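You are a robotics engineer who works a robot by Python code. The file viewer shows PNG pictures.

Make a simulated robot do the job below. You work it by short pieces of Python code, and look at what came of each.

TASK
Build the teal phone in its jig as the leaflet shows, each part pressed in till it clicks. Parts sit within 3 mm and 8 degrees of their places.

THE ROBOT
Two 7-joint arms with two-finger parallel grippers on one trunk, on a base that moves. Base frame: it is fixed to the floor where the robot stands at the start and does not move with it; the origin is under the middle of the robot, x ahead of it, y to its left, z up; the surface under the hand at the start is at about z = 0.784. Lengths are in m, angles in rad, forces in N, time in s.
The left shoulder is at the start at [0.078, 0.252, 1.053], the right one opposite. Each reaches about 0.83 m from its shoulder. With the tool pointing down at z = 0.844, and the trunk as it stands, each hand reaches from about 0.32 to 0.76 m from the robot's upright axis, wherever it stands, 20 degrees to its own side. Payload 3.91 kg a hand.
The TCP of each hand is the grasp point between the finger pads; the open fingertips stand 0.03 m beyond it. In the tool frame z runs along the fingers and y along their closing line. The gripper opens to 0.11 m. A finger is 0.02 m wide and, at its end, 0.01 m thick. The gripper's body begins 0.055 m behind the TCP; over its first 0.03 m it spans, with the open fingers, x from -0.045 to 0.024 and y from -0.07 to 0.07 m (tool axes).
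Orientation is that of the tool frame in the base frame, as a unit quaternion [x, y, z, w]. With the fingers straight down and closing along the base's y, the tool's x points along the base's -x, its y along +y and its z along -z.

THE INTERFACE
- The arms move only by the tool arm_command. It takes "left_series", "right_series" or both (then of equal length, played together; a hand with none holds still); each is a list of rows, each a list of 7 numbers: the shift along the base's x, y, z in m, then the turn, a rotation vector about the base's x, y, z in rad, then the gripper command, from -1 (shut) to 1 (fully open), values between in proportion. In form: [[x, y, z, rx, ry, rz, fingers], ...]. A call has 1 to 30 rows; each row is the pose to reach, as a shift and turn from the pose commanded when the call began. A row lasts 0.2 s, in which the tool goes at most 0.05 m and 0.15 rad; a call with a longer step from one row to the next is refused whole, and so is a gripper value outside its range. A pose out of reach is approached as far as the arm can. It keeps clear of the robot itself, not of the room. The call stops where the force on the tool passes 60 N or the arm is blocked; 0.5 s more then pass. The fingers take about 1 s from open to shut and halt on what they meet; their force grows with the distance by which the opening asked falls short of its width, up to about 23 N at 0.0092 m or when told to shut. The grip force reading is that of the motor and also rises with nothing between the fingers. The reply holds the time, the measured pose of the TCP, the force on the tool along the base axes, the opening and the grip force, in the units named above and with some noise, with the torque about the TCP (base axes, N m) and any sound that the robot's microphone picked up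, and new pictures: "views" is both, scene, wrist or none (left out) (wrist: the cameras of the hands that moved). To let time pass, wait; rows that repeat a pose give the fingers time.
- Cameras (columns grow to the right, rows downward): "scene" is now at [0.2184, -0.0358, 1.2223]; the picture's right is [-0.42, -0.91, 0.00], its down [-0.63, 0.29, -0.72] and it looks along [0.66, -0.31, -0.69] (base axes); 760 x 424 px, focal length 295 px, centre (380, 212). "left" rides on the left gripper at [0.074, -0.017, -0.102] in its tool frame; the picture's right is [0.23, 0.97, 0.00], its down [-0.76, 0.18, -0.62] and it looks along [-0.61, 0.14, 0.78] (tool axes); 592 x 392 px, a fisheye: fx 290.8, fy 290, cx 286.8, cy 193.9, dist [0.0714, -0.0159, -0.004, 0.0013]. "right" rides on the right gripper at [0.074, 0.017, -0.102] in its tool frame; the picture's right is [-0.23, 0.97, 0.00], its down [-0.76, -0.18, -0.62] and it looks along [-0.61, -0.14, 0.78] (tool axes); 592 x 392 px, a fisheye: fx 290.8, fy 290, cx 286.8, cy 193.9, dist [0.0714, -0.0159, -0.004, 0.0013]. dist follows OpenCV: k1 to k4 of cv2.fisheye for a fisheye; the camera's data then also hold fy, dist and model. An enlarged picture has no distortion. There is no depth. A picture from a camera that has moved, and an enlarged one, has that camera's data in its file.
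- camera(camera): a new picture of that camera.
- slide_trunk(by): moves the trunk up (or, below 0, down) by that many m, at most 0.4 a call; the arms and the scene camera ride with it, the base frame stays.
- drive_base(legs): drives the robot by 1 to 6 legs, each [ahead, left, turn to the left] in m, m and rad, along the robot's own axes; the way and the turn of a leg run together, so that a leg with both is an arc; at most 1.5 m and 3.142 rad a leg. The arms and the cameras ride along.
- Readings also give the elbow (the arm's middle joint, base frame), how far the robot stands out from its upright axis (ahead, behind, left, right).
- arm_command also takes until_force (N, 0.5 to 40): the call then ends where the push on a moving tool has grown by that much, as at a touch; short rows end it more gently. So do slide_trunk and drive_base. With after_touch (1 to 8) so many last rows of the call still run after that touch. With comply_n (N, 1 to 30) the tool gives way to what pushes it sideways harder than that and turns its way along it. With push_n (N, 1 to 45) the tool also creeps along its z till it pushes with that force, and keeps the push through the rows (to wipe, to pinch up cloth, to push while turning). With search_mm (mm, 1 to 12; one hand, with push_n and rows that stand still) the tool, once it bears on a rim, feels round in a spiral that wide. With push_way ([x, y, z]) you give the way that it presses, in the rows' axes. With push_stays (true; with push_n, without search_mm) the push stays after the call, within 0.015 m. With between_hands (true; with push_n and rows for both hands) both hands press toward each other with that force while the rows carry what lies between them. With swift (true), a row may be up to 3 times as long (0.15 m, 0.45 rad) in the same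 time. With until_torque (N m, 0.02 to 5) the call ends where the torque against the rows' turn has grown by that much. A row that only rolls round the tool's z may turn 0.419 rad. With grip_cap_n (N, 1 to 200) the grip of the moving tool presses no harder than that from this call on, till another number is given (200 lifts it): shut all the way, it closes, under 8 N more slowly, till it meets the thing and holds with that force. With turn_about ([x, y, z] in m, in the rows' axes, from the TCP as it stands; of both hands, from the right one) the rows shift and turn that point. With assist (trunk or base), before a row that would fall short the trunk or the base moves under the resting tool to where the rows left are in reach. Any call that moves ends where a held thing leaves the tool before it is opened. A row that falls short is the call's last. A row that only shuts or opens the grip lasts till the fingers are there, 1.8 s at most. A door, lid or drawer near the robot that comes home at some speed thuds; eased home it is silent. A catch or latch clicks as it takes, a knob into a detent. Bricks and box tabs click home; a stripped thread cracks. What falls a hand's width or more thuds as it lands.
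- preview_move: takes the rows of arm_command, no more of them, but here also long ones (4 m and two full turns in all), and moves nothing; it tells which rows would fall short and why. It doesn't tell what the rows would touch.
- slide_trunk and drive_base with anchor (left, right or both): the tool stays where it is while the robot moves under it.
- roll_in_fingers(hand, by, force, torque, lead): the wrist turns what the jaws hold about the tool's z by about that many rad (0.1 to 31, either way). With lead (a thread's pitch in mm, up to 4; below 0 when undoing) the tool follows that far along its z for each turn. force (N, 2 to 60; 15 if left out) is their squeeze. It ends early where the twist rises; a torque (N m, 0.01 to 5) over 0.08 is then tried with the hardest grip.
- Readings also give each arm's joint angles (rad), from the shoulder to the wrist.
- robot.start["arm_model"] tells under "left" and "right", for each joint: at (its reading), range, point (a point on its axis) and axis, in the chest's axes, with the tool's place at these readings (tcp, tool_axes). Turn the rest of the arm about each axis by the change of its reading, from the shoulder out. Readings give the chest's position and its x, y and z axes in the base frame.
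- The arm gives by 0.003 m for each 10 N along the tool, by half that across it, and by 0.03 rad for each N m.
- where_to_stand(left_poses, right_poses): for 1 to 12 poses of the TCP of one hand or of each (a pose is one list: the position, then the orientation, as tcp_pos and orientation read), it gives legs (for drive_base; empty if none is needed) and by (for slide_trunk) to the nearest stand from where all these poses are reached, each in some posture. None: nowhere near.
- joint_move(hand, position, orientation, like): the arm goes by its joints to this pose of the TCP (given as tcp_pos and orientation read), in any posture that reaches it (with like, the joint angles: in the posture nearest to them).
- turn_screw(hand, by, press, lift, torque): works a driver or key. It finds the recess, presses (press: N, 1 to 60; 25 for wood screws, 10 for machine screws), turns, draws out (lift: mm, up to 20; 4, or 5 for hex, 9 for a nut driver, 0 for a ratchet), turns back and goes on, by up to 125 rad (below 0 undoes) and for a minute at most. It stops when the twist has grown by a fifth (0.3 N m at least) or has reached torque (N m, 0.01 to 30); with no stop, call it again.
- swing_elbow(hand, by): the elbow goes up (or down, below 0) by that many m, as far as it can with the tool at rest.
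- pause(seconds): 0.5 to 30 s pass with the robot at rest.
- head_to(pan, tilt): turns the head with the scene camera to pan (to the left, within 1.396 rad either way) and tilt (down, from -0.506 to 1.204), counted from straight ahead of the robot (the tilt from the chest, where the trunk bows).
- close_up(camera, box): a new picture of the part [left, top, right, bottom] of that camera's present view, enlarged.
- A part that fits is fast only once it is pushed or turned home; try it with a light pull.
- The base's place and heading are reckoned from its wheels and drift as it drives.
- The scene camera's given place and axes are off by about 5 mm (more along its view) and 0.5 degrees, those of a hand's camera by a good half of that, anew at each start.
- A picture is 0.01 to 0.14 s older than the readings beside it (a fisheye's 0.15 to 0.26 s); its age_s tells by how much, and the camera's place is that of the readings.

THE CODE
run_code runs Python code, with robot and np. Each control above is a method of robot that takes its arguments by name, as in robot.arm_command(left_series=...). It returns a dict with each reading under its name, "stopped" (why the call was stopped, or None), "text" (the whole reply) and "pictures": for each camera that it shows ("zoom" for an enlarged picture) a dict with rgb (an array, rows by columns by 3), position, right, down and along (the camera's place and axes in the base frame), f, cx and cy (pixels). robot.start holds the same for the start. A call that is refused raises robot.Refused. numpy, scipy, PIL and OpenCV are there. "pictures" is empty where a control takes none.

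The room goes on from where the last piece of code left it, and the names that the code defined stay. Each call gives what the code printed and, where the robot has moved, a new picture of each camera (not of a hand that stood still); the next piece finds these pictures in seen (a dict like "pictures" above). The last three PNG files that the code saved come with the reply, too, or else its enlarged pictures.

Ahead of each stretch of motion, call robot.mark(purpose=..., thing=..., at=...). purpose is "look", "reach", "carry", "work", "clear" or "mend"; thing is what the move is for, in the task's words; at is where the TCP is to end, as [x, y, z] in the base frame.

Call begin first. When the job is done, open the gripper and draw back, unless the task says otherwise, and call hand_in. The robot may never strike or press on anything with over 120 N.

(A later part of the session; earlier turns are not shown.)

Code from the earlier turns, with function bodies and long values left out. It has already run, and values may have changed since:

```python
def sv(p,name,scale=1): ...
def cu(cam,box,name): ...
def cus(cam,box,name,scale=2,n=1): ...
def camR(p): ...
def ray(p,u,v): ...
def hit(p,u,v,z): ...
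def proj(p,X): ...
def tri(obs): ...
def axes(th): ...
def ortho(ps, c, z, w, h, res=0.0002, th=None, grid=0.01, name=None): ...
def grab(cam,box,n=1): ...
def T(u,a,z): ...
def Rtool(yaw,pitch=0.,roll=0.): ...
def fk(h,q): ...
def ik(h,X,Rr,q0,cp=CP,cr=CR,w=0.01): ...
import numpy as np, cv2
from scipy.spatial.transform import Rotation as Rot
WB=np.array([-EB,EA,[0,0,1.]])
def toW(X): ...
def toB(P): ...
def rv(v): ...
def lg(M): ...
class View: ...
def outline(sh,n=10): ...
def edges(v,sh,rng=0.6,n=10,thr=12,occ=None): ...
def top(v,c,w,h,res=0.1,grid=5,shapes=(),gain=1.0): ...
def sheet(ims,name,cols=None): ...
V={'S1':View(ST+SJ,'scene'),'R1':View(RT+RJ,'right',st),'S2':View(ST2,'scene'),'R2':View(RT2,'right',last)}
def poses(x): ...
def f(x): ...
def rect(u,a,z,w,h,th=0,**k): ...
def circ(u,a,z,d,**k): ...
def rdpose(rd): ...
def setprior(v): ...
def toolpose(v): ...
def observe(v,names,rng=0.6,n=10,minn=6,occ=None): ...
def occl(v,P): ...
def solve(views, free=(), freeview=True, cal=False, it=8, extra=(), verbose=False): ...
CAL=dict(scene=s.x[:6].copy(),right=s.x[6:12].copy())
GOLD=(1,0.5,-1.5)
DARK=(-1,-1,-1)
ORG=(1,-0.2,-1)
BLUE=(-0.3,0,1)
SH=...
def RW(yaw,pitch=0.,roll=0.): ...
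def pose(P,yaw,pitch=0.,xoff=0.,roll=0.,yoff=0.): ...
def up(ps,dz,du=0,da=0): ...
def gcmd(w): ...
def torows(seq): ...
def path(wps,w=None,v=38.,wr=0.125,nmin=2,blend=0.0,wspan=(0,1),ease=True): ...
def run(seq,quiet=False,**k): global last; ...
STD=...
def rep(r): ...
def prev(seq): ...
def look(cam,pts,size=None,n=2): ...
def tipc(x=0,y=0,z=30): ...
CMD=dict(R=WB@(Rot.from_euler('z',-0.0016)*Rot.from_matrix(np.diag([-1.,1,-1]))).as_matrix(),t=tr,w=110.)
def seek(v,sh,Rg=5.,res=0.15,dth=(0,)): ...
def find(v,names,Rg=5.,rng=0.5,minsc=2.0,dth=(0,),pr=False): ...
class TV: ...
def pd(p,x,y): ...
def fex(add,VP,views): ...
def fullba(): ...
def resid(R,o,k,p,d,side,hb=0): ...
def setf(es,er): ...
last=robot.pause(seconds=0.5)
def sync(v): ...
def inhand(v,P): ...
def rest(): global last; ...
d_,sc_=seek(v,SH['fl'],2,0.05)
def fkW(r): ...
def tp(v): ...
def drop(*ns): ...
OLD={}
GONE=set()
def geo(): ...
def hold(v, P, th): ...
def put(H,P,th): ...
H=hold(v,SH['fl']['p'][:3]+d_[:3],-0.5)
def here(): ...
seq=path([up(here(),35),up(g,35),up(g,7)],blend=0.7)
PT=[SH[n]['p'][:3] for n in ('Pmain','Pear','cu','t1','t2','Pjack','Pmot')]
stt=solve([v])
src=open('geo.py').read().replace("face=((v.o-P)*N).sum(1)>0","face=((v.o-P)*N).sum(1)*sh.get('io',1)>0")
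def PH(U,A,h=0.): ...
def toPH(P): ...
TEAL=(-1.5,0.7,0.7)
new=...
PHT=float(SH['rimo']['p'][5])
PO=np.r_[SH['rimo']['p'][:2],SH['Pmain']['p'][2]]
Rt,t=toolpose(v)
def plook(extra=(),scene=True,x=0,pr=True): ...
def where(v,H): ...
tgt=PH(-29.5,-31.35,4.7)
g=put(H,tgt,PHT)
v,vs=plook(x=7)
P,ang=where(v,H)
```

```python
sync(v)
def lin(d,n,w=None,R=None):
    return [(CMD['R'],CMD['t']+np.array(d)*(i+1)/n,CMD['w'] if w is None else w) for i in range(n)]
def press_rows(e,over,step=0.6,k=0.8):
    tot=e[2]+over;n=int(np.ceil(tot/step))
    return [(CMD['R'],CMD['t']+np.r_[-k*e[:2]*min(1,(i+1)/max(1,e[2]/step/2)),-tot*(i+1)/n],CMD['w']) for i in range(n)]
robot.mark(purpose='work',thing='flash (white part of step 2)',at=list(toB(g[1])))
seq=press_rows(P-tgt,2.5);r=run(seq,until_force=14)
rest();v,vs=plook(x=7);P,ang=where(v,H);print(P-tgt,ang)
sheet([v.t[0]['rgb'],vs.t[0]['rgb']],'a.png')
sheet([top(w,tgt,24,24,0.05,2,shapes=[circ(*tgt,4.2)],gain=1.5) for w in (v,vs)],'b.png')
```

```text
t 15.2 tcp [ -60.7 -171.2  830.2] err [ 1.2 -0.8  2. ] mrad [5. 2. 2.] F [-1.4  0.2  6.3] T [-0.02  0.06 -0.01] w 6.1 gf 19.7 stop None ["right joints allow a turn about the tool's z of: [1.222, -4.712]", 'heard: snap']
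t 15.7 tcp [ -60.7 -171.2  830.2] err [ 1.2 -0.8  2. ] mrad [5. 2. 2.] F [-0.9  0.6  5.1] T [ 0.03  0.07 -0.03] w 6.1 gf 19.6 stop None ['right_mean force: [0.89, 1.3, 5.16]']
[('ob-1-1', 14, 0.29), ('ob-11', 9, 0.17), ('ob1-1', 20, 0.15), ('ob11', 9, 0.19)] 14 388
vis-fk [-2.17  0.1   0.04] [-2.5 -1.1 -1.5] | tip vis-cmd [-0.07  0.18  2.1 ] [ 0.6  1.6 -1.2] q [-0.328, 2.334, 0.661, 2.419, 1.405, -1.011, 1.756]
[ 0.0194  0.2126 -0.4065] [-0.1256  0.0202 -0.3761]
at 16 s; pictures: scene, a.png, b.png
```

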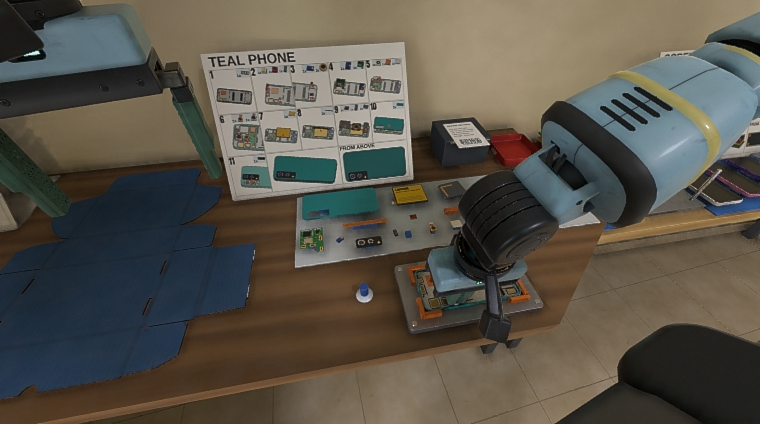

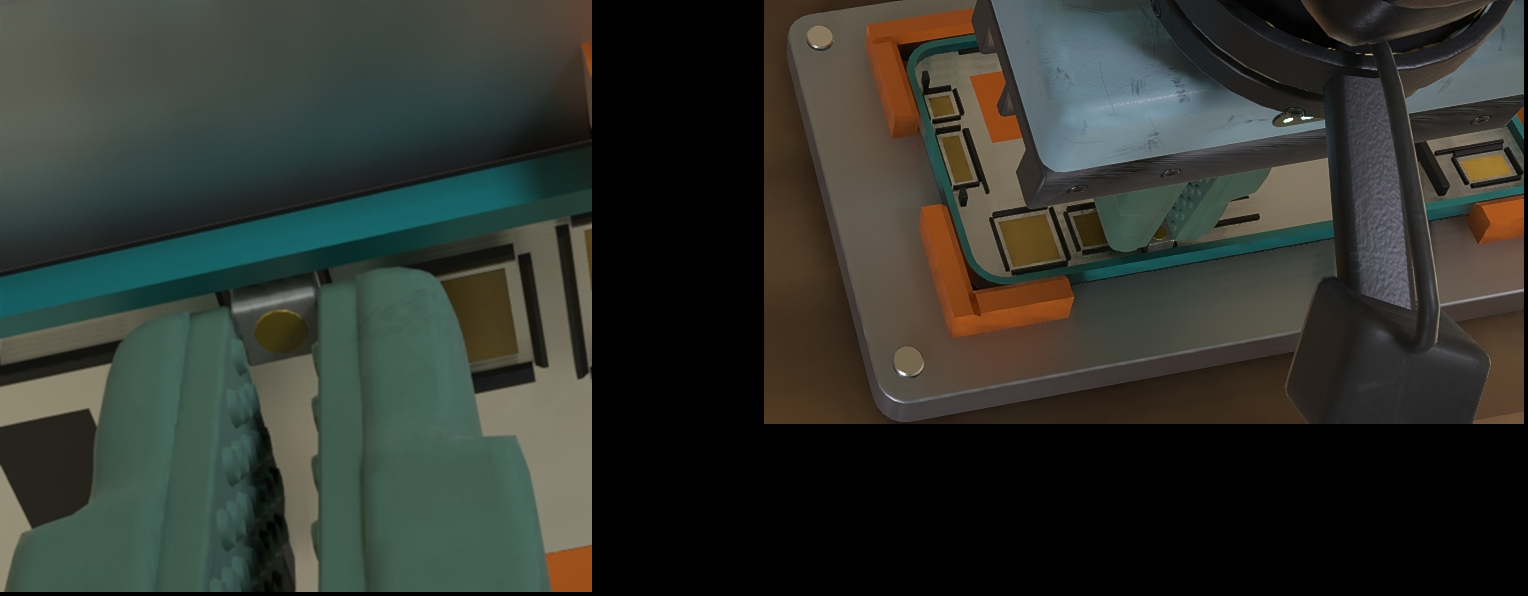

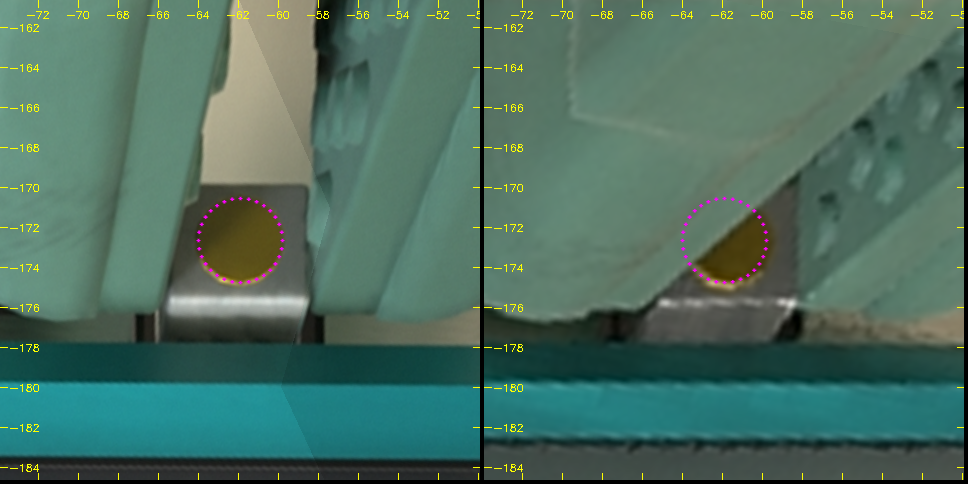

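```python
class PV:
    def __init__(s,v):
        M=rv([0,0,np.radians(PHT)]).T;s.t=v.t;s.R=M@v.R;s.o=M@(v.o-PO)
    dirs=View.dirs;hit=View.hit;sample=View.sample
sheet([top(PV(V['R1']),(0,0,0),170,84,0.11,5,gain=1.3)],'c.png')
PHONE=['cu','t1','t2','Pself','Pear','Pmain','Pgold','Pflash','Pmot','Pjack','rimo','rimi']
for n in SH:
    if n[:2] in('oa','ob'): SH[n]['sg']=5
drop('Pflash')
def release(v,w,rows=1):
    Rt,t=toolpose(v);dz=max(0,t[2]-CMD['t'][2]-0.4);p=CMD['t']+[0,0,dz]
    return [(CMD['R'],p,CMD['w'])]+[(CMD['R'],p,w)]*rows
robot.mark(purpose='clear',thing='flash (white part of step 2)',at=list(toB(CMD['t']+[0,0,30])))
run(release(v,12.))
SH['selfb']=rect(*(SH['selfd']['p'][:3]-[0,0,1.6]),8,8,-0.45,g=(1,-1,-1),hb=3.4,ps=[2,2,2,.05,.05,3])
for k in ('S1','S2','R1','R2','R4','R5'): observe(V[k],['selfb'],0.5)
solve(list(V.values()),['selfb'],freeview=False,verbose=True);print(SH['fb3']['p'],SH['selfd']['p'])
g=pose(SH['selfb']['p'][:3]-[0,0,1.4],90-0.45,0,-8.7)
seq=path([up(here(),35),up(g,35),up(g,4)],w=18,blend=0.7,wspan=(0.25,1));print(len(seq),prev(seq))
robot.mark(purpose='reach',thing='front camera (red part of step 2)',at=list(toB(g[1])))
run(seq);rest()
def mlook(x=0,scene=True,extra=()):
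    c=tipc();ns=sorted([n for n in geo() if n not in PHONE and n[:2] not in('oa','ob')],key=lambda n:np.linalg.norm(SH[n]['p'][:2]-c[:2]))[:12]
    v=look('right',[tipc(x,0,33)]+list(extra)+[SH[n]['p'][:3] for n in ns]);al=[n for n in geo() if n not in PHONE]
    find(v,al,3.5,minsc=2.5);solve([v]);observe(v,al,0.4);stt=solve([v])
    print([(m,s_[0],round(float(s_[1]),2)) for (i,m),s_ in stt.items()]);tp(v);vs=None
    if scene:
        vs=look('scene',[tipc(),PH(-40,0),PH(40,0),[-170,0,792],[100,30,792]],n=3);find(vs,geo(),1.5,minsc=2.5);solve([vs]);observe(vs,geo(),0.4);solve([vs])
    return v,vs
v,vs=mlook(-8);print(inhand(v,SH['selfb']['p'][:3]))
sheet([v.t[0]['rgb'],vs.t[0]['rgb']],'a.png');sheet([top(PV(vs),(0,0,4),170,84,0.11,5,gain=1.3)],'b.png')
```

```text
t 16.4 tcp [ -60.5 -171.4  830.1] err [ 1.4 -0.9  0.2] mrad [5. 2. 2.] F [ 0.5 -0.4 -0.6] T [ 0.   -0.01 -0.02] w 12.2 gf 0.0 stop None ["right joints allow a turn about the tool's z of: [1.222, -4.712]"]
selfb [248.03  -8.39 795.49   7.88   7.82  -0.42] sd [0.02 0.03 0.05] [(0, 40, 0.12), (1, 40, 0.05), (2, 40, 0.13), (3, 40, 0.07), (4, 40, 0.03), (6, 40, 0.03)]
[210.9819  -7.8302 792.0491   4.7015  10.9998  -0.4567] [248.0356  -8.4216 797.06     1.6194   0.       0.    ]
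18 every row is in reach
t 20.4 tcp [258.2 -10.5 828.9] err [ 1.5 -2.   0.5] mrad [ 0. -0.  3.] F [-0.1  0.7 -0.3] T [0.   0.02 0.02] w 18.4 gf 0.0 stop None ["right joints allow a turn about the tool's z of: [4.363, -1.745]"]
t 20.9 tcp [258.2 -10.7 829. ] err [ 1.5 -2.2  0.6] mrad [ 0. -0.  3.] F [ 0.9  0.1 -0.3] T [0.01 0.03 0.01] w 18.4 gf 0.2 stop None ['right_mean force: [-0.13, 0.4, -0.02]']
[('selfd', 40, 0.05), ('maind', 40, 0.06), ('stp', 16, 0.02), ('subc', 20, 0.04), ('fb3', 18, 0.04), ('selfb', 40, 0.06)]
vis-fk [-0.79 -0.35  0.16] [-2.4 -1.   0.4] | tip vis-cmd [ 1.6  -0.96  0.96] [-3.3 -1.   3. ] q [-0.201, 1.857, 0.443, 1.473, 1.82, -1.25, -1.286]
[-10.3117  -0.9903  33.8452]
at 21 s; pictures: scene, right, c.png, a.png, b.png
```

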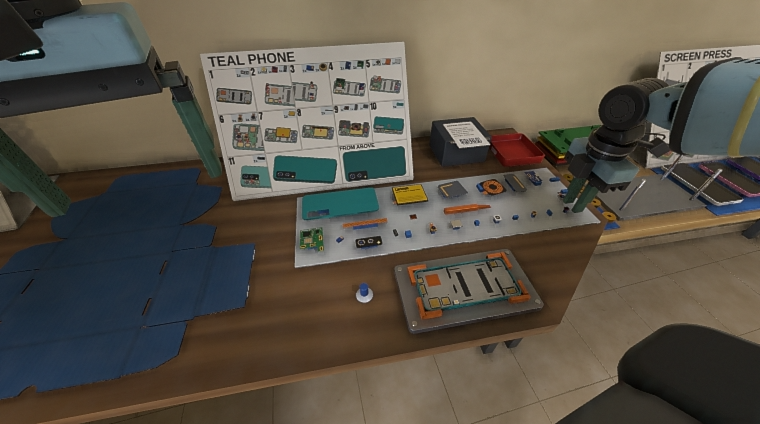

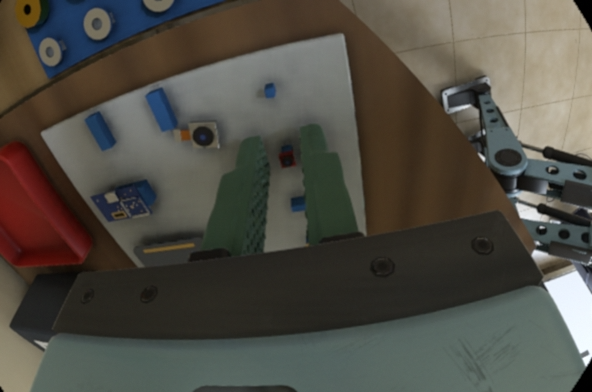

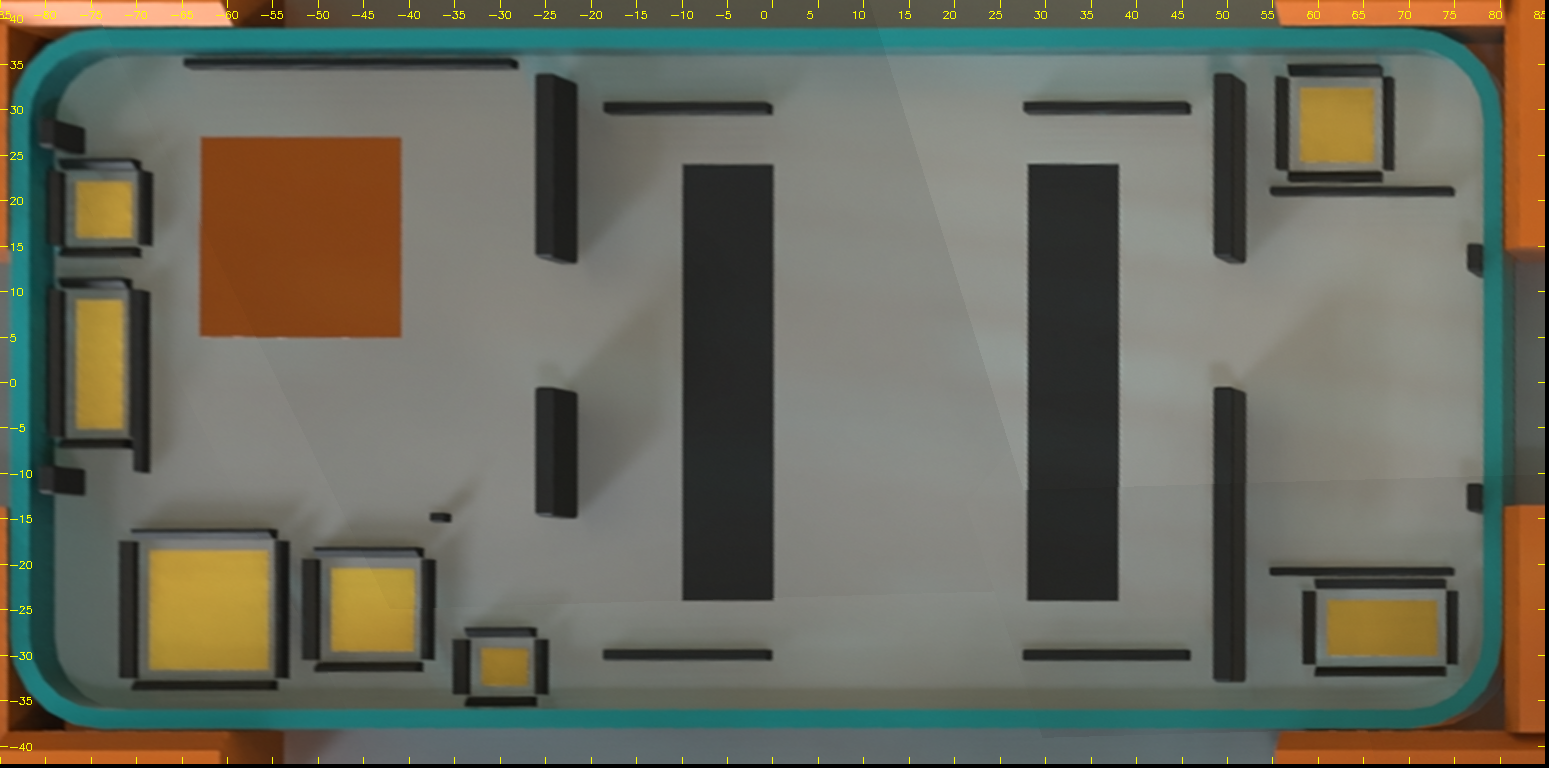

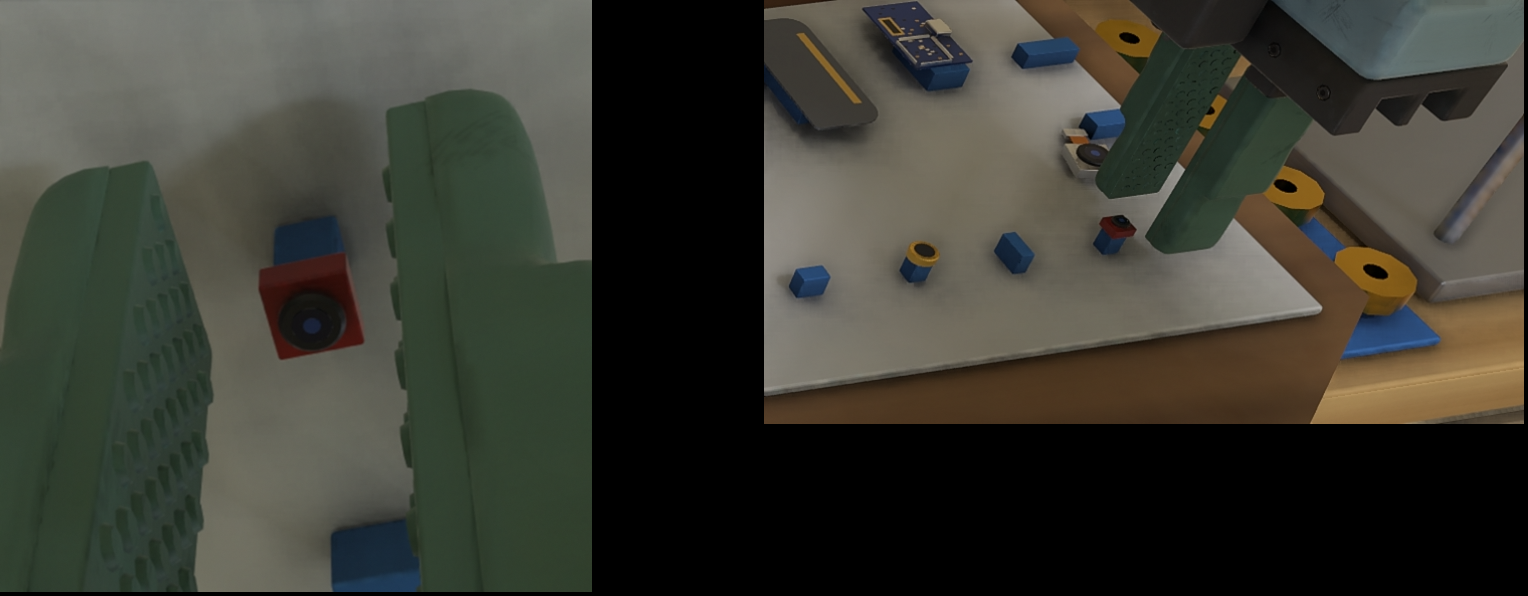

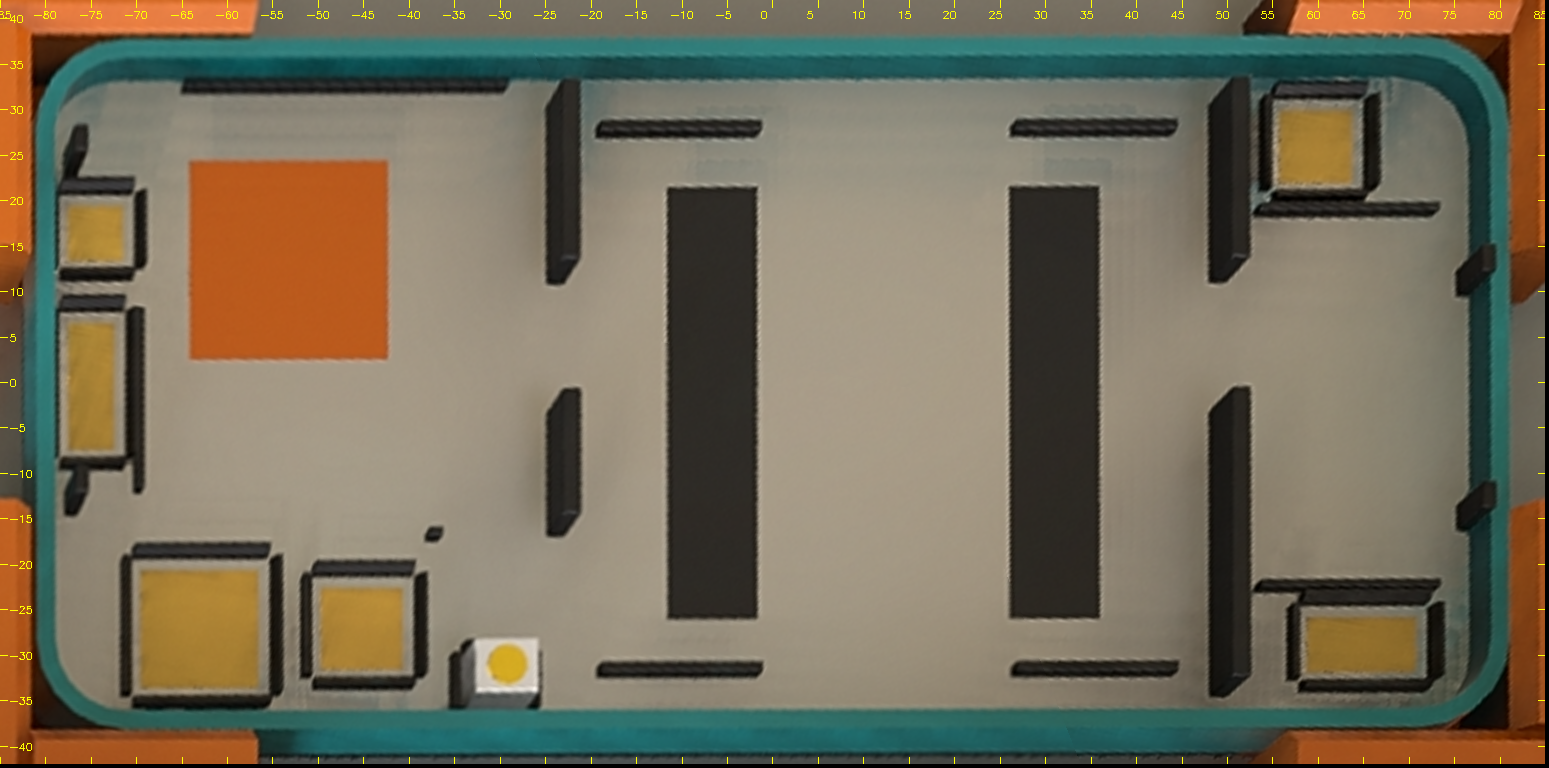

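```python
V['R7']=v
SH['flP']=circ(*PH(-29.5,-31.35,4.7),4.26,g=GOLD);PHONE.append('flP')
sync(v);run(path([g],v=3));rest();v,vs=mlook(-8,scene=False);h=inhand(v,SH['selfb']['p'][:3]);print(h)
def shut(cap=6):
    return run([(CMD['R'],CMD['t'],0.)],grip_cap_n=cap)
if abs(h[0]+8.7)<0.45 and abs(h[2]-28.9)<0.4: shut();print('shut')
```

```text
t 22.4 tcp [256.1  -8.5 824.8] err [-0.7  0.   0.4] mrad [-0.  0. -0.] F [-0.3 -0.2  0.9] T [-0.02 -0.04 -0.01] w 18.4 gf 0.1 stop None ["right joints allow a turn about the tool's z of: [4.712, -1.745]"]
t 22.9 tcp [256.   -8.5 824.7] err [-0.8 -0.   0.3] mrad [-2.  1.  3.] F [ 0.5  0.3 -0.1] T [ 0.01  0.01 -0.03] w 18.4 gf 0.1 stop None ['right_mean force: [-0.4, -0.31, 0.22]']
[('selfd', 40, 0.06), ('maind', 40, 0.03), ('subc', 20, 0.02), ('fb3', 16, 0.03), ('selfb', 40, 0.08)]
vis-fk [-0.98 -0.23  0.4 ] [-1.4 -0.4  0.6] | tip vis-cmd [-0.85  0.1  -0.06] [-3.2 -0.   2.8] q [-0.222, 1.866, 0.445, 1.471, 1.827, -1.232, -1.283]
[-7.8499  0.0726 28.8408]
at 23 s; pictures: scene, right, 522_zoom.png, 523_zoom.png, 524_zoom.png
```

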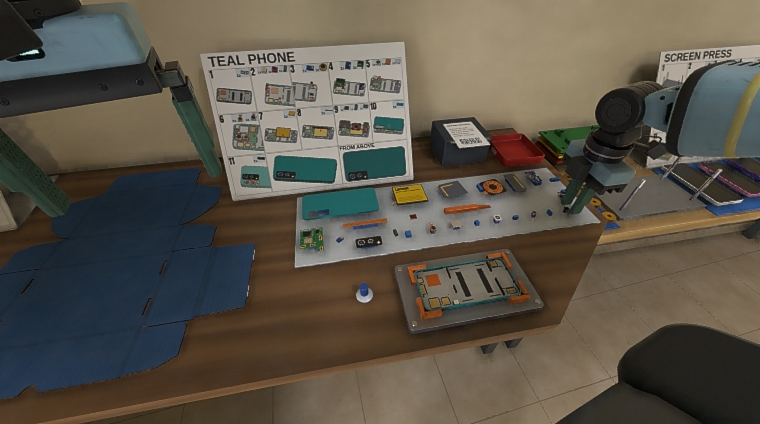

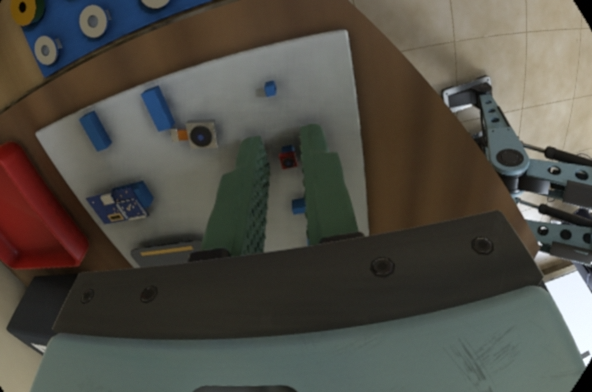

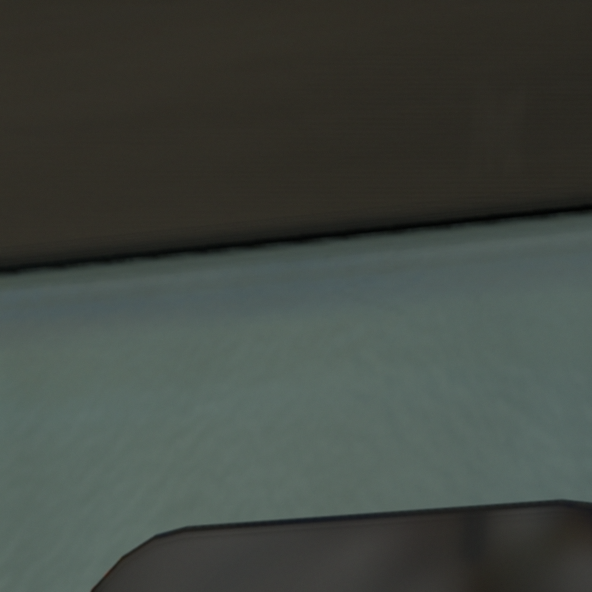

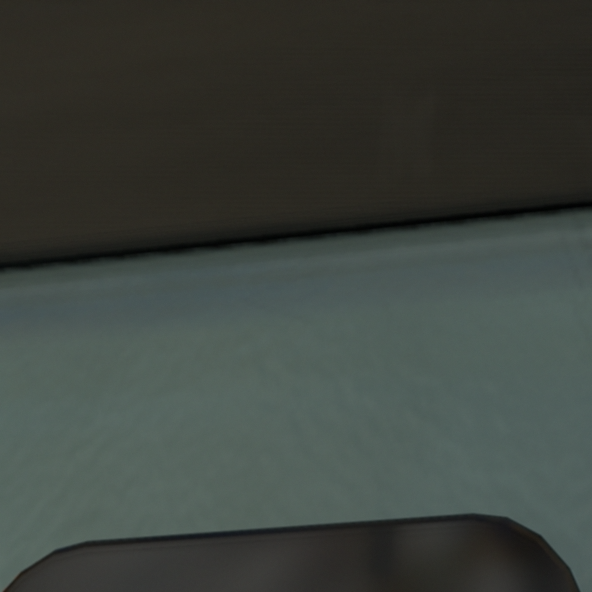

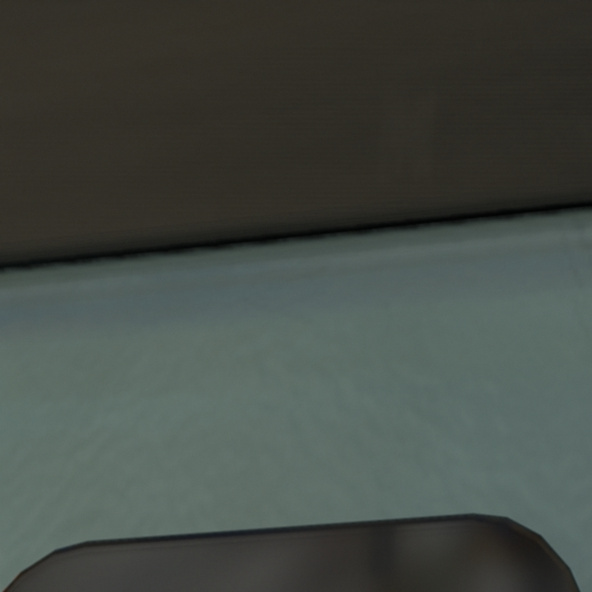

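```python
def tiny(v): sheet([cv2.resize(np.asarray(v.t[0]['rgb'],np.float32),(400,400),interpolation=cv2.INTER_AREA)],'a.png')
sync(v);s_=lin([0.85,0,0],2);run(s_+[(s_[-1][0],s_[-1][1],0.)],grip_cap_n=6);rest()
drop('selfb','selfd')
v,vs=mlook(-8,scene=False)
d_,sc_=seek(v,SH['selfd'],2,0.05);print(d_,sc_,inhand(v,SH['selfb']['p'][:3]+d_[:3]));tiny(v)
```

```text
t 24.2 tcp [258.1  -7.9 823.8] err [ 1.4  0.3 -0.5] mrad [ 5.  6. -7.] F [-0.1 -0.7 -0.5] T [0.01 0.03 0.01] w 7.7 gf 14.2 stop None ["right joints allow a turn about the tool's z of: [4.712, -1.745]"]
t 24.7 tcp [257.9  -8.  823.8] err [ 1.2  0.3 -0.5] mrad [ 5.  6. -7.] F [ 0.2  0.4 -1.2] T [-0.01 -0.    0.  ] w 7.6 gf 13.8 stop None ['right_mean force: [0.08, -0.05, 0.01]']
[('maind', 40, 0.01), ('subc', 20, 0.01)]
vis-fk [-1.15 -0.12  0.06] [ 1.9 -1.6  0.6] | tip vis-cmd [-0.12 -0.09 -0.49] [ 4.4  5.6 -5.6] q [-0.22, 1.861, 0.445, 1.468, 1.831, -1.232, -1.285]
[0.15 0.   0.   0.   0.   0.  ] 1.6665293590121533 [-8.4381  0.0227 28.3968]
at 25 s; pictures: scene, right, a.png
```

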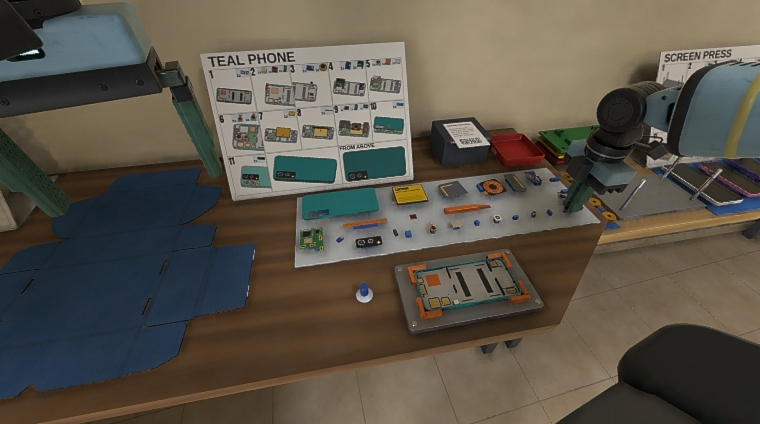

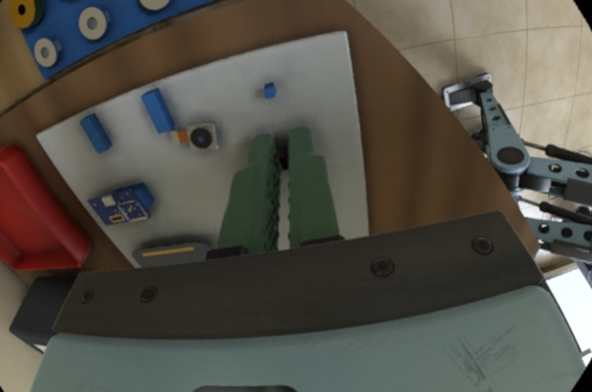

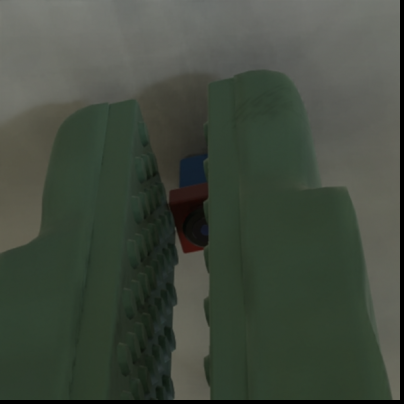

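```python
H=hold(v,SH['selfb']['p'][:3]+d_[:3],-0.45);sync(v)
tgt=PH(-73.5,19,3.4);g=put(H,tgt,PHT)
def carry(g,name,hov=6,lift=30,mid=(),w=None,purpose='carry',**k):
    seq=path([up(here(),lift)]+list(mid)+[up(g,lift),up(g,hov)],blend=0.65,w=w,wspan=(0.2,1),**k);t_=prev(seq)
    if 'every row' not in t_: print(t_);raise RuntimeError('reach')
    robot.mark(purpose=purpose,thing=name,at=list(toB(g[1])));run(seq,quiet=True)
    if last['stopped'] or 'heard' in last['text']: rep(last)
    rest()
carry(g,'front camera (red part of step 2)',6.5)
v,vs=plook(x=-8);P,ang=where(v,H);print(P-tgt,ang)
sh=rect(*P,8,8,ang[2]);dd=circ(*(P+[0,0,1.57]),1.6)
sheet([top(w,P,24,24,0.05,2,shapes=[sh,dd],gain=1.5) for w in (v,vs)],'a.png')
```

```text
t 28.7 tcp [ -96.7 -123.   834.8] err [ 0.2 -1.   0.3] mrad [-0. -1. -3.] F [0.2 0.5 0.3] T [ 0.02  0.01 -0.01] w 7.6 gf 13.8 stop None ['right_mean force: [0.18, -0.3, -0.2]']
[('oa-1-1', 9, 0.22)] 8 237
vis-fk [-1.65  0.44 -0.04] [ 0.7 -0.  -2.9] | tip vis-cmd [-0.29  0.65 -0.3 ] [-0.2 -1.1 -4.6] q [-0.469, 2.409, 0.827, 2.107, 1.744, -1.065, -0.124]
[-0.2874  0.6872  6.1873] [-0.0139 -0.0605 -0.7004]
at 29 s; pictures: scene, right, a.png
```

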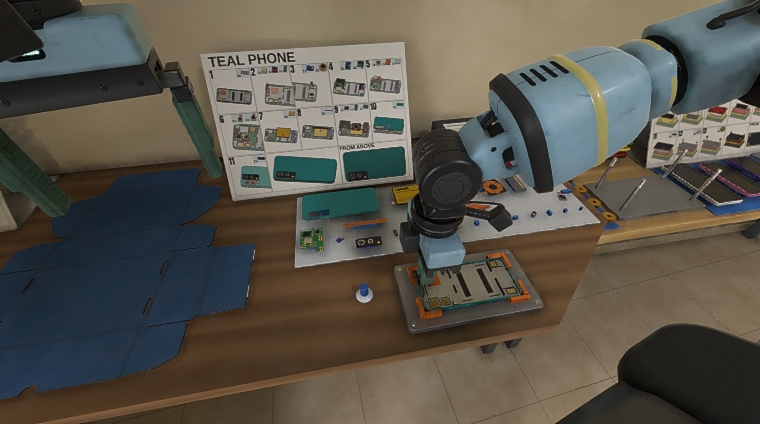

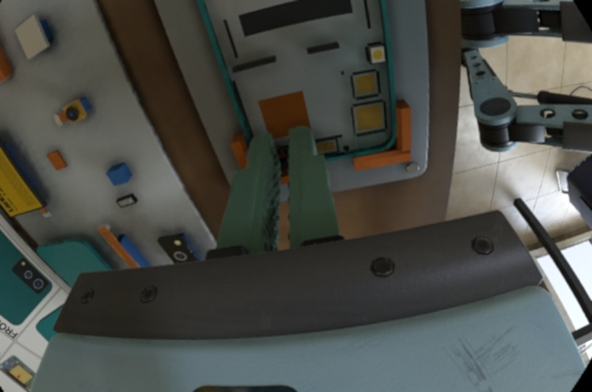

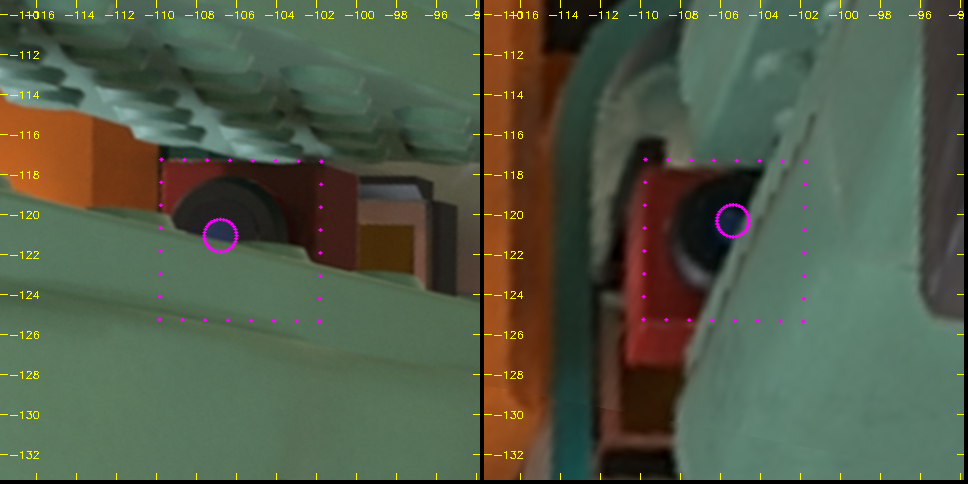

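```python
def sync(v,k=1.,kr=None):
    Rt,t=toolpose(v);Rc,tc=v.cmd;kr=k if kr is None else kr;e=np.array([0,0,30.])
    CMD['R']=rv(kr*lg(Rt@Rc.T))@Rc;CMD['t']=(tc+Rc@e)*(1-k)+(t+Rt@e)*k-CMD['R']@e
def rep(r):
    print('t',r['clock'],'F',(WB@np.array(r.get('right_mean force',r['right_contact_force']))).round(1),'T',(WB@np.array(r['right_torque'])).round(2),'w',round(r['right_grip_width']*1000,1),'gf',r['right_grasp_force'],r['stopped'] or '',*[l for l in r['text'].split(chr(10)) if not l.startswith(STD+('right joints allow','right_mean'))])
def go(seq,**k):
    run(seq,quiet=True,**k)
    if last['stopped'] or 'heard' in last['text']: rep(last)
    rest()
sync(v,0.7,0.5);go(path([up(g,2.4)],v=3));v,vs=plook(x=-8,scene=False);P,ang=where(v,H);print(P-tgt,ang)
if np.abs((P-tgt)[:2]).max()<0.7:
    sync(v);robot.mark(purpose='work',thing='front camera (red part of step 2)',at=list(toB(g[1])))
    go(press_rows(P-tgt-[0.1,0,0],3.0),until_force=14);v,vs=plook(x=-8);P,ang=where(v,H);print(P-tgt,ang)
    sheet([top(w,tgt,24,24,0.06,2,shapes=[rect(*tgt,8,8,PHT)],gain=1.5) for w in (v,vs)],'a.png')
else: tiny(v)
```

```text
t 30.4 F [ 0.1 -0.1 -0.2] T [ 0.   -0.01 -0.01] w 7.6 gf 13.8 
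[('ob-1-1', 10, 0.22)] 9 238
vis-fk [-2.21 -0.15 -0.05] [ 1.2 -2.1  0.8] | tip vis-cmd [-0.11  0.17  0.58] [ 1.1 -2.3 -2.2] q [-0.513, 2.382, 0.876, 2.108, 1.712, -1.101, -0.113]
[-0.1114  0.1831  2.9634] [ 0.0634 -0.1291 -0.5669]
t 32.5 F [1.2 0.6 5.9] T [-0.05 -0.02 -0.01] w 7.6 gf 14.0  heard: snap
t 33.0 F [ 1.8 -0.1  7. ] T [-0.07 -0.02  0.  ] w 7.6 gf 13.9 
[('oa-1-1', 9, 0.22)] 9 241
vis-fk [-1.86  0.47  0.34] [ 1.4  0.7 -2.1] | tip vis-cmd [-0.13 -0.03  3.17] [0.  1.1 0.9] q [-0.52, 2.386, 0.873, 2.107, 1.705, -1.096, -0.112]
[-0.0723 -0.002   0.176 ] [ 0.0647 -0.0651 -0.5173]
at 33 s; pictures: scene, right, a.png
```

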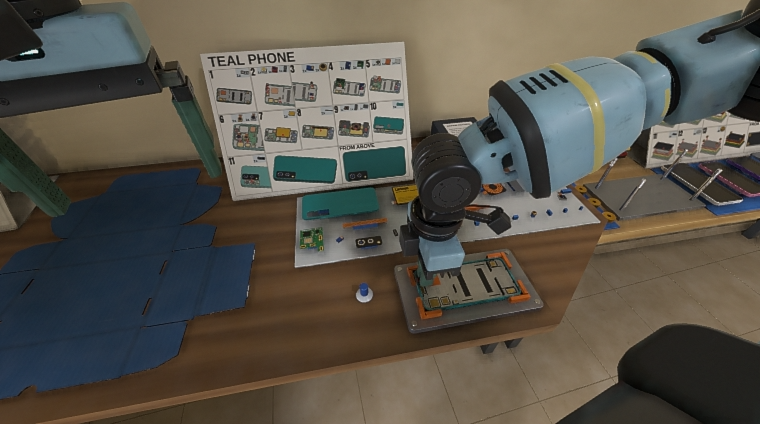

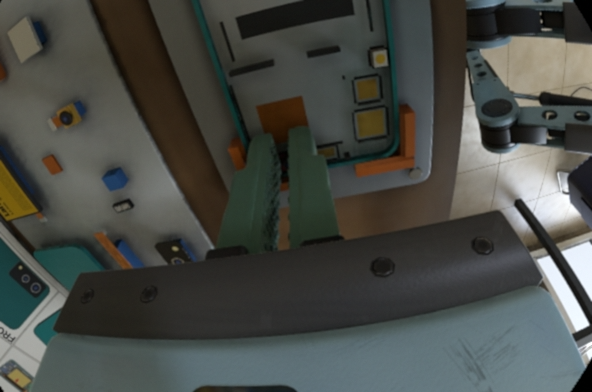

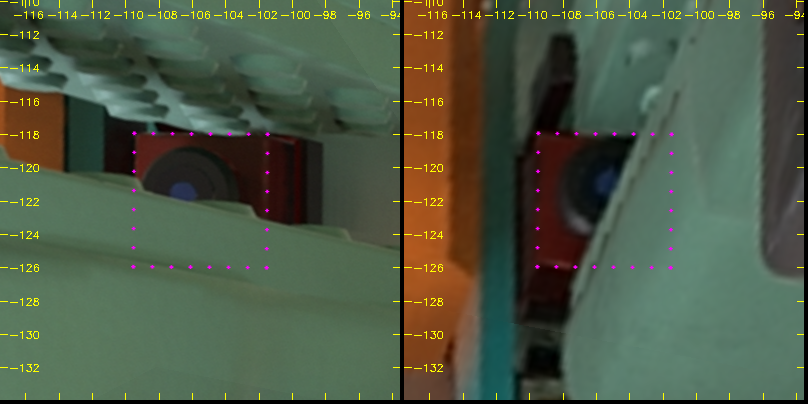

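```python
drop('Pself');SH['selfP']=circ(*PH(-73.5,19,5.0),1.62,g=BLUE);PHONE.append('selfP')
def letgo(v,w,name):
    robot.mark(purpose='clear',thing=name,at=list(toB(CMD['t']+[0,0,30])));run(release(v,w))
v.t+=look('right',[[-122,0,786],[-73,35,786],[-47,-10,795],[5,-6,795],[-98,-8,792],[-165,-20,795]]).t;V['R8']=v
letgo(v,13.,'front camera (red part of step 2)')
new=dict(ear=rect(-121.6,0.2,786.8,7,16,4,g=DARK,hb=3.0),cop=rect(-73.5,36.5,786.5,14,12,-0.5,g=ORG,hb=2.7),jack=rect(-230.6,3.9,788.6,14,8,37,g=(-1,-1,0),hb=4.6),fb4=rect(-97.5,-6.5,792,11,11,-0.45,g=(-1,-0.5,0.2),hb=8))
SH.update(new)
for n in new: SH[n]['ps']=[5,5,5,0.05,0.05,10] if n!='fb4' else [5,5,5,1,1,1]
for k in ('S1','S2','R1','R2','R8'): find(V[k],list(new),2.5)
solve(list(V.values()),list(new),freeview=False)
for k in ('S1','S2','R1','R2','R8'): observe(V[k],list(new),0.5)
solve(list(V.values()),list(new),freeview=False,verbose=True)
sheet([top(V[k],SH[n]['p'][:3],26,26,0.1,5,shapes=[SH[n]]) for k in ('S2','R8') for n in new],'a.png',4)
g=pose(SH['ear']['p'][:3]-[0,0,1.3],SH['ear']['p'][5])
print(prev(path([up(here(),30),up(g,30),up(g,4)],blend=0.65)),last['right_elbow'])
```

```text
t 33.7 F [ 0.2 -0.3  2.9] T [-0.02  0.05  0.04] w 12.4 gf 0.1 
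ear [-119.55    0.48  786.52    6.95   16.02    4.77] sd [0.04 0.07 0.06] [(0, 40, 0.07), (2, 40, 0.04), (10, 40, 0.01)]
cop [-72.82  37.87 785.83  13.85  11.91  -0.71] sd [0.03 0.09 0.08] [(0, 40, 0.1), (2, 40, 0.13), (3, 40, 0.17), (10, 31, 0.08)]
jack [-230.01    3.96  787.68   13.91    7.82   37.1 ] sd [0.05 0.05 0.06] [(0, 40, 0.06), (1, 40, 0.14), (2, 40, 0.06), (3, 40, 0.04)]
fb4 [-96.21  -6.57 791.8   11.1   10.91  -0.55] sd [0.04 0.07 0.08] [(0, 18, 0.05), (2, 16, 0.04), (3, 19, 0.09), (10, 17, 0.02)]
every row is in reach [0.3563, -0.3937, 1.1523]
at 34 s; pictures: scene, right, a.png
```

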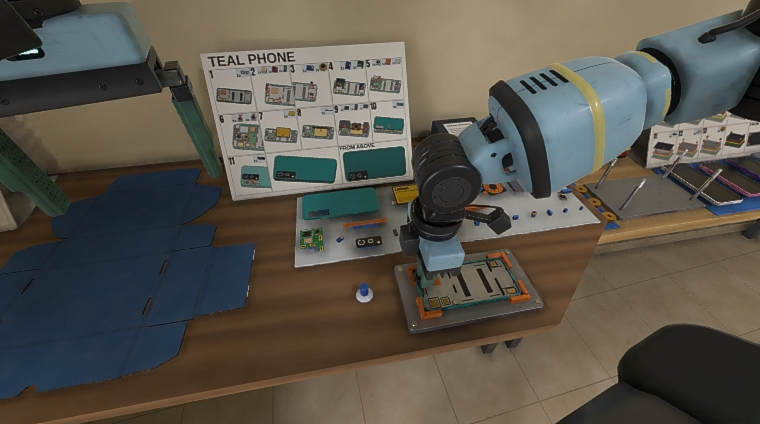

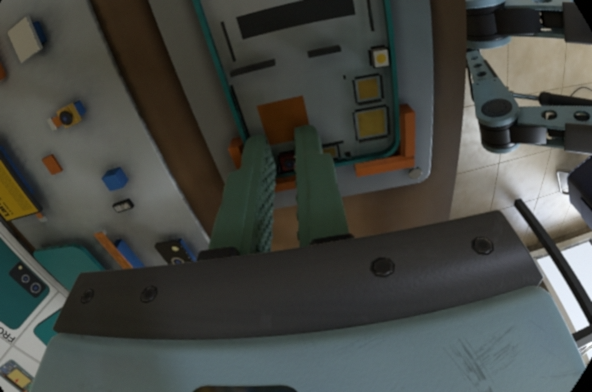

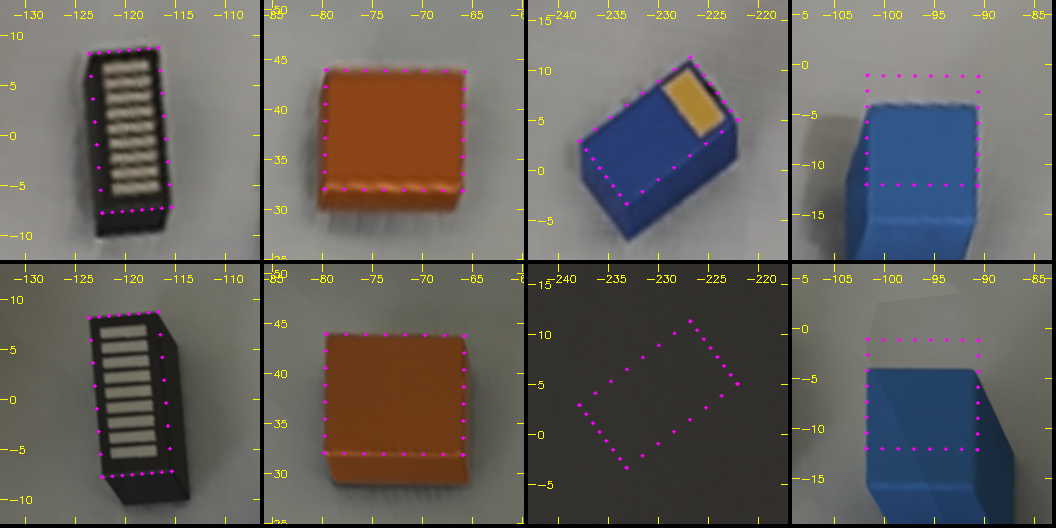

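```python
SH['fb4']['p'][1]=-9.9;SH['fb4']['p'][4]=12
def refit(ns,rng=0.5,keys=None,verbose=True):
    for k in (keys or V): observe(V[k],ns,rng)
    solve(list(V.values()),ns,freeview=False)
    if verbose:
        for n in ns: print(n,SH[n]['p'].round(2),SH[n]['sd'][:3].round(2))
refit(['fb4'])
g=pose(SH['ear']['p'][:3]-[1.2,0,1.2],SH['ear']['p'][5]);NM='earpiece (black part of step 2)'
carry(g,NM,9,30,mid=[up(g,40,0,-20)],purpose='reach')
v,vs=mlook(scene=False);print(inhand(v,SH['ear']['p'][:3]));V['R9']=v
sync(v,0.7,0.5);go(path([g],v=4));v,vs=mlook(scene=False);print(inhand(v,SH['ear']['p'][:3]));tiny(v)
```

```text
fb4 [-96.23 -10.12 791.79  11.09  12.32  -0.43] [0.02 0.05 0.05]
t 37.9 F [-0.1  0.1  0.3] T [ 0.01 -0.01 -0.02] w 13.1 gf 0.1 
[('dot', 40, 0.08), ('goldd', 40, 0.02), ('jk', 40, 0.02), ('g1', 40, 0.05), ('g2', 40, 0.06), ('flex', 24, 0.05), ('ear', 40, 0.07), ('cop', 12, 0.06), ('jack', 39, 0.04), ('fb4', 36, 0.05)]
vis-fk [-0.36  1.04  0.6 ] [-1.4 -0.3 -0.8] | tip vis-cmd [ 0.2  -0.37 -0.65] [ 0.9 -2.4  4.4] q [-0.712, 2.524, 1.03, 1.585, 1.81, -1.206, 1.023]
[-0.2796 -1.0099 37.4527]
t 39.7 F [ 0.1 -0.1  0. ] T [ 0.01 -0.02 -0.01] w 13.1 gf 0.1 
[('dot', 40, 0.09), ('goldd', 40, 0.03), ('jk', 40, 0.01), ('g1', 40, 0.05), ('g2', 40, 0.05), ('flex', 25, 0.04), ('ear', 40, 0.06), ('cop', 12, 0.03), ('jack', 39, 0.04), ('fb4', 29, 0.04)]
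vis-fk [-0.21  1.01  0.86] [-1.3 -0.   0.3] | tip vis-cmd [ 0.66 -0.16 -0.11] [ 1.4 -1.9  4.5] q [-0.726, 2.527, 1.023, 1.581, 1.801, -1.19, 1.025]
[-0.1173 -0.5513 28.9919]
at 40 s; pictures: scene, right, a.png
```

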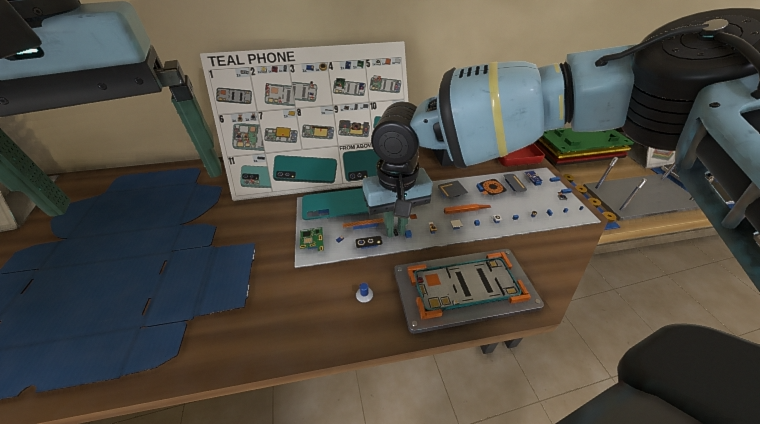

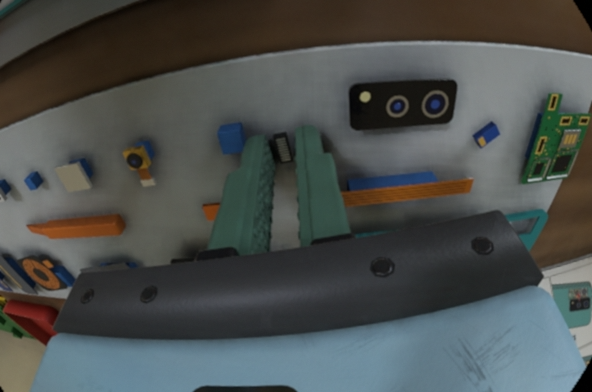

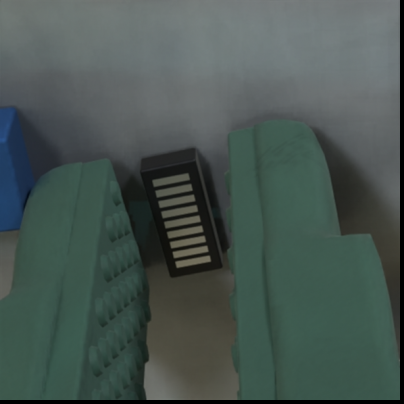

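```python
v.t+=look('right',[[-290,20,793],[-280,-10,793],[5,-6,795]]).t;V['R10']=v
def centred(v,P,th):
    H=hold(v,P,th);a=lg(H[0]@Rot.from_matrix(np.round(H[0])).as_matrix().T);a[2]=0;a[0]=0
    return rv(a)@np.round(H[0]),H[1]*[1,0,1]
H=centred(v,SH['ear']['p'][:3],SH['ear']['p'][5]);print(H);sync(v,0.7,0.5);shut();drop('ear')
tgt=PH(-74,2,3.0);g=put(H,tgt,PHT)
carry(g,NM,7,35)
v,vs=plook();P,ang=where(v,H);print(P-tgt,ang)
sheet([top(w,P,26,26,0.06,2,shapes=[rect(*P,7,16,ang[2])],gain=1.5) for w in (v,vs)],'a.png')
```

```text
(array([[ 0.    , -1.    , -0.0012],
       [-1.    ,  0.    ,  0.    ],
       [ 0.    ,  0.0012, -1.    ]]), array([-0.1173, -0.    , 28.9919]))
t 40.5 F [ 0.  -0.2  0. ] T [ 0.01 -0.02  0.01] w 6.5 gf 5.5 
t 43.2 F [ 0.2 -0.  -0.2] T [ 0.02 -0.01 -0.01] w 6.5 gf 5.3 
[('rimo', 41, 0.1), ('ob-1-1', 10, 0.22), ('oa11', 9, 0.12)] 15 425
vis-fk [-1.39 -0.95  0.43] [-1.5  0.9  0.6] | tip vis-cmd [-0.29  0.64  0.77] [2.8 3.9 1.8] q [-0.565, 2.372, 0.967, 2.155, 1.674, -1.161, 1.529]
[-0.285   0.6367  7.7672] [ 0.1606  0.2233 -0.333 ]
at 43 s; pictures: scene, right, a.png
```

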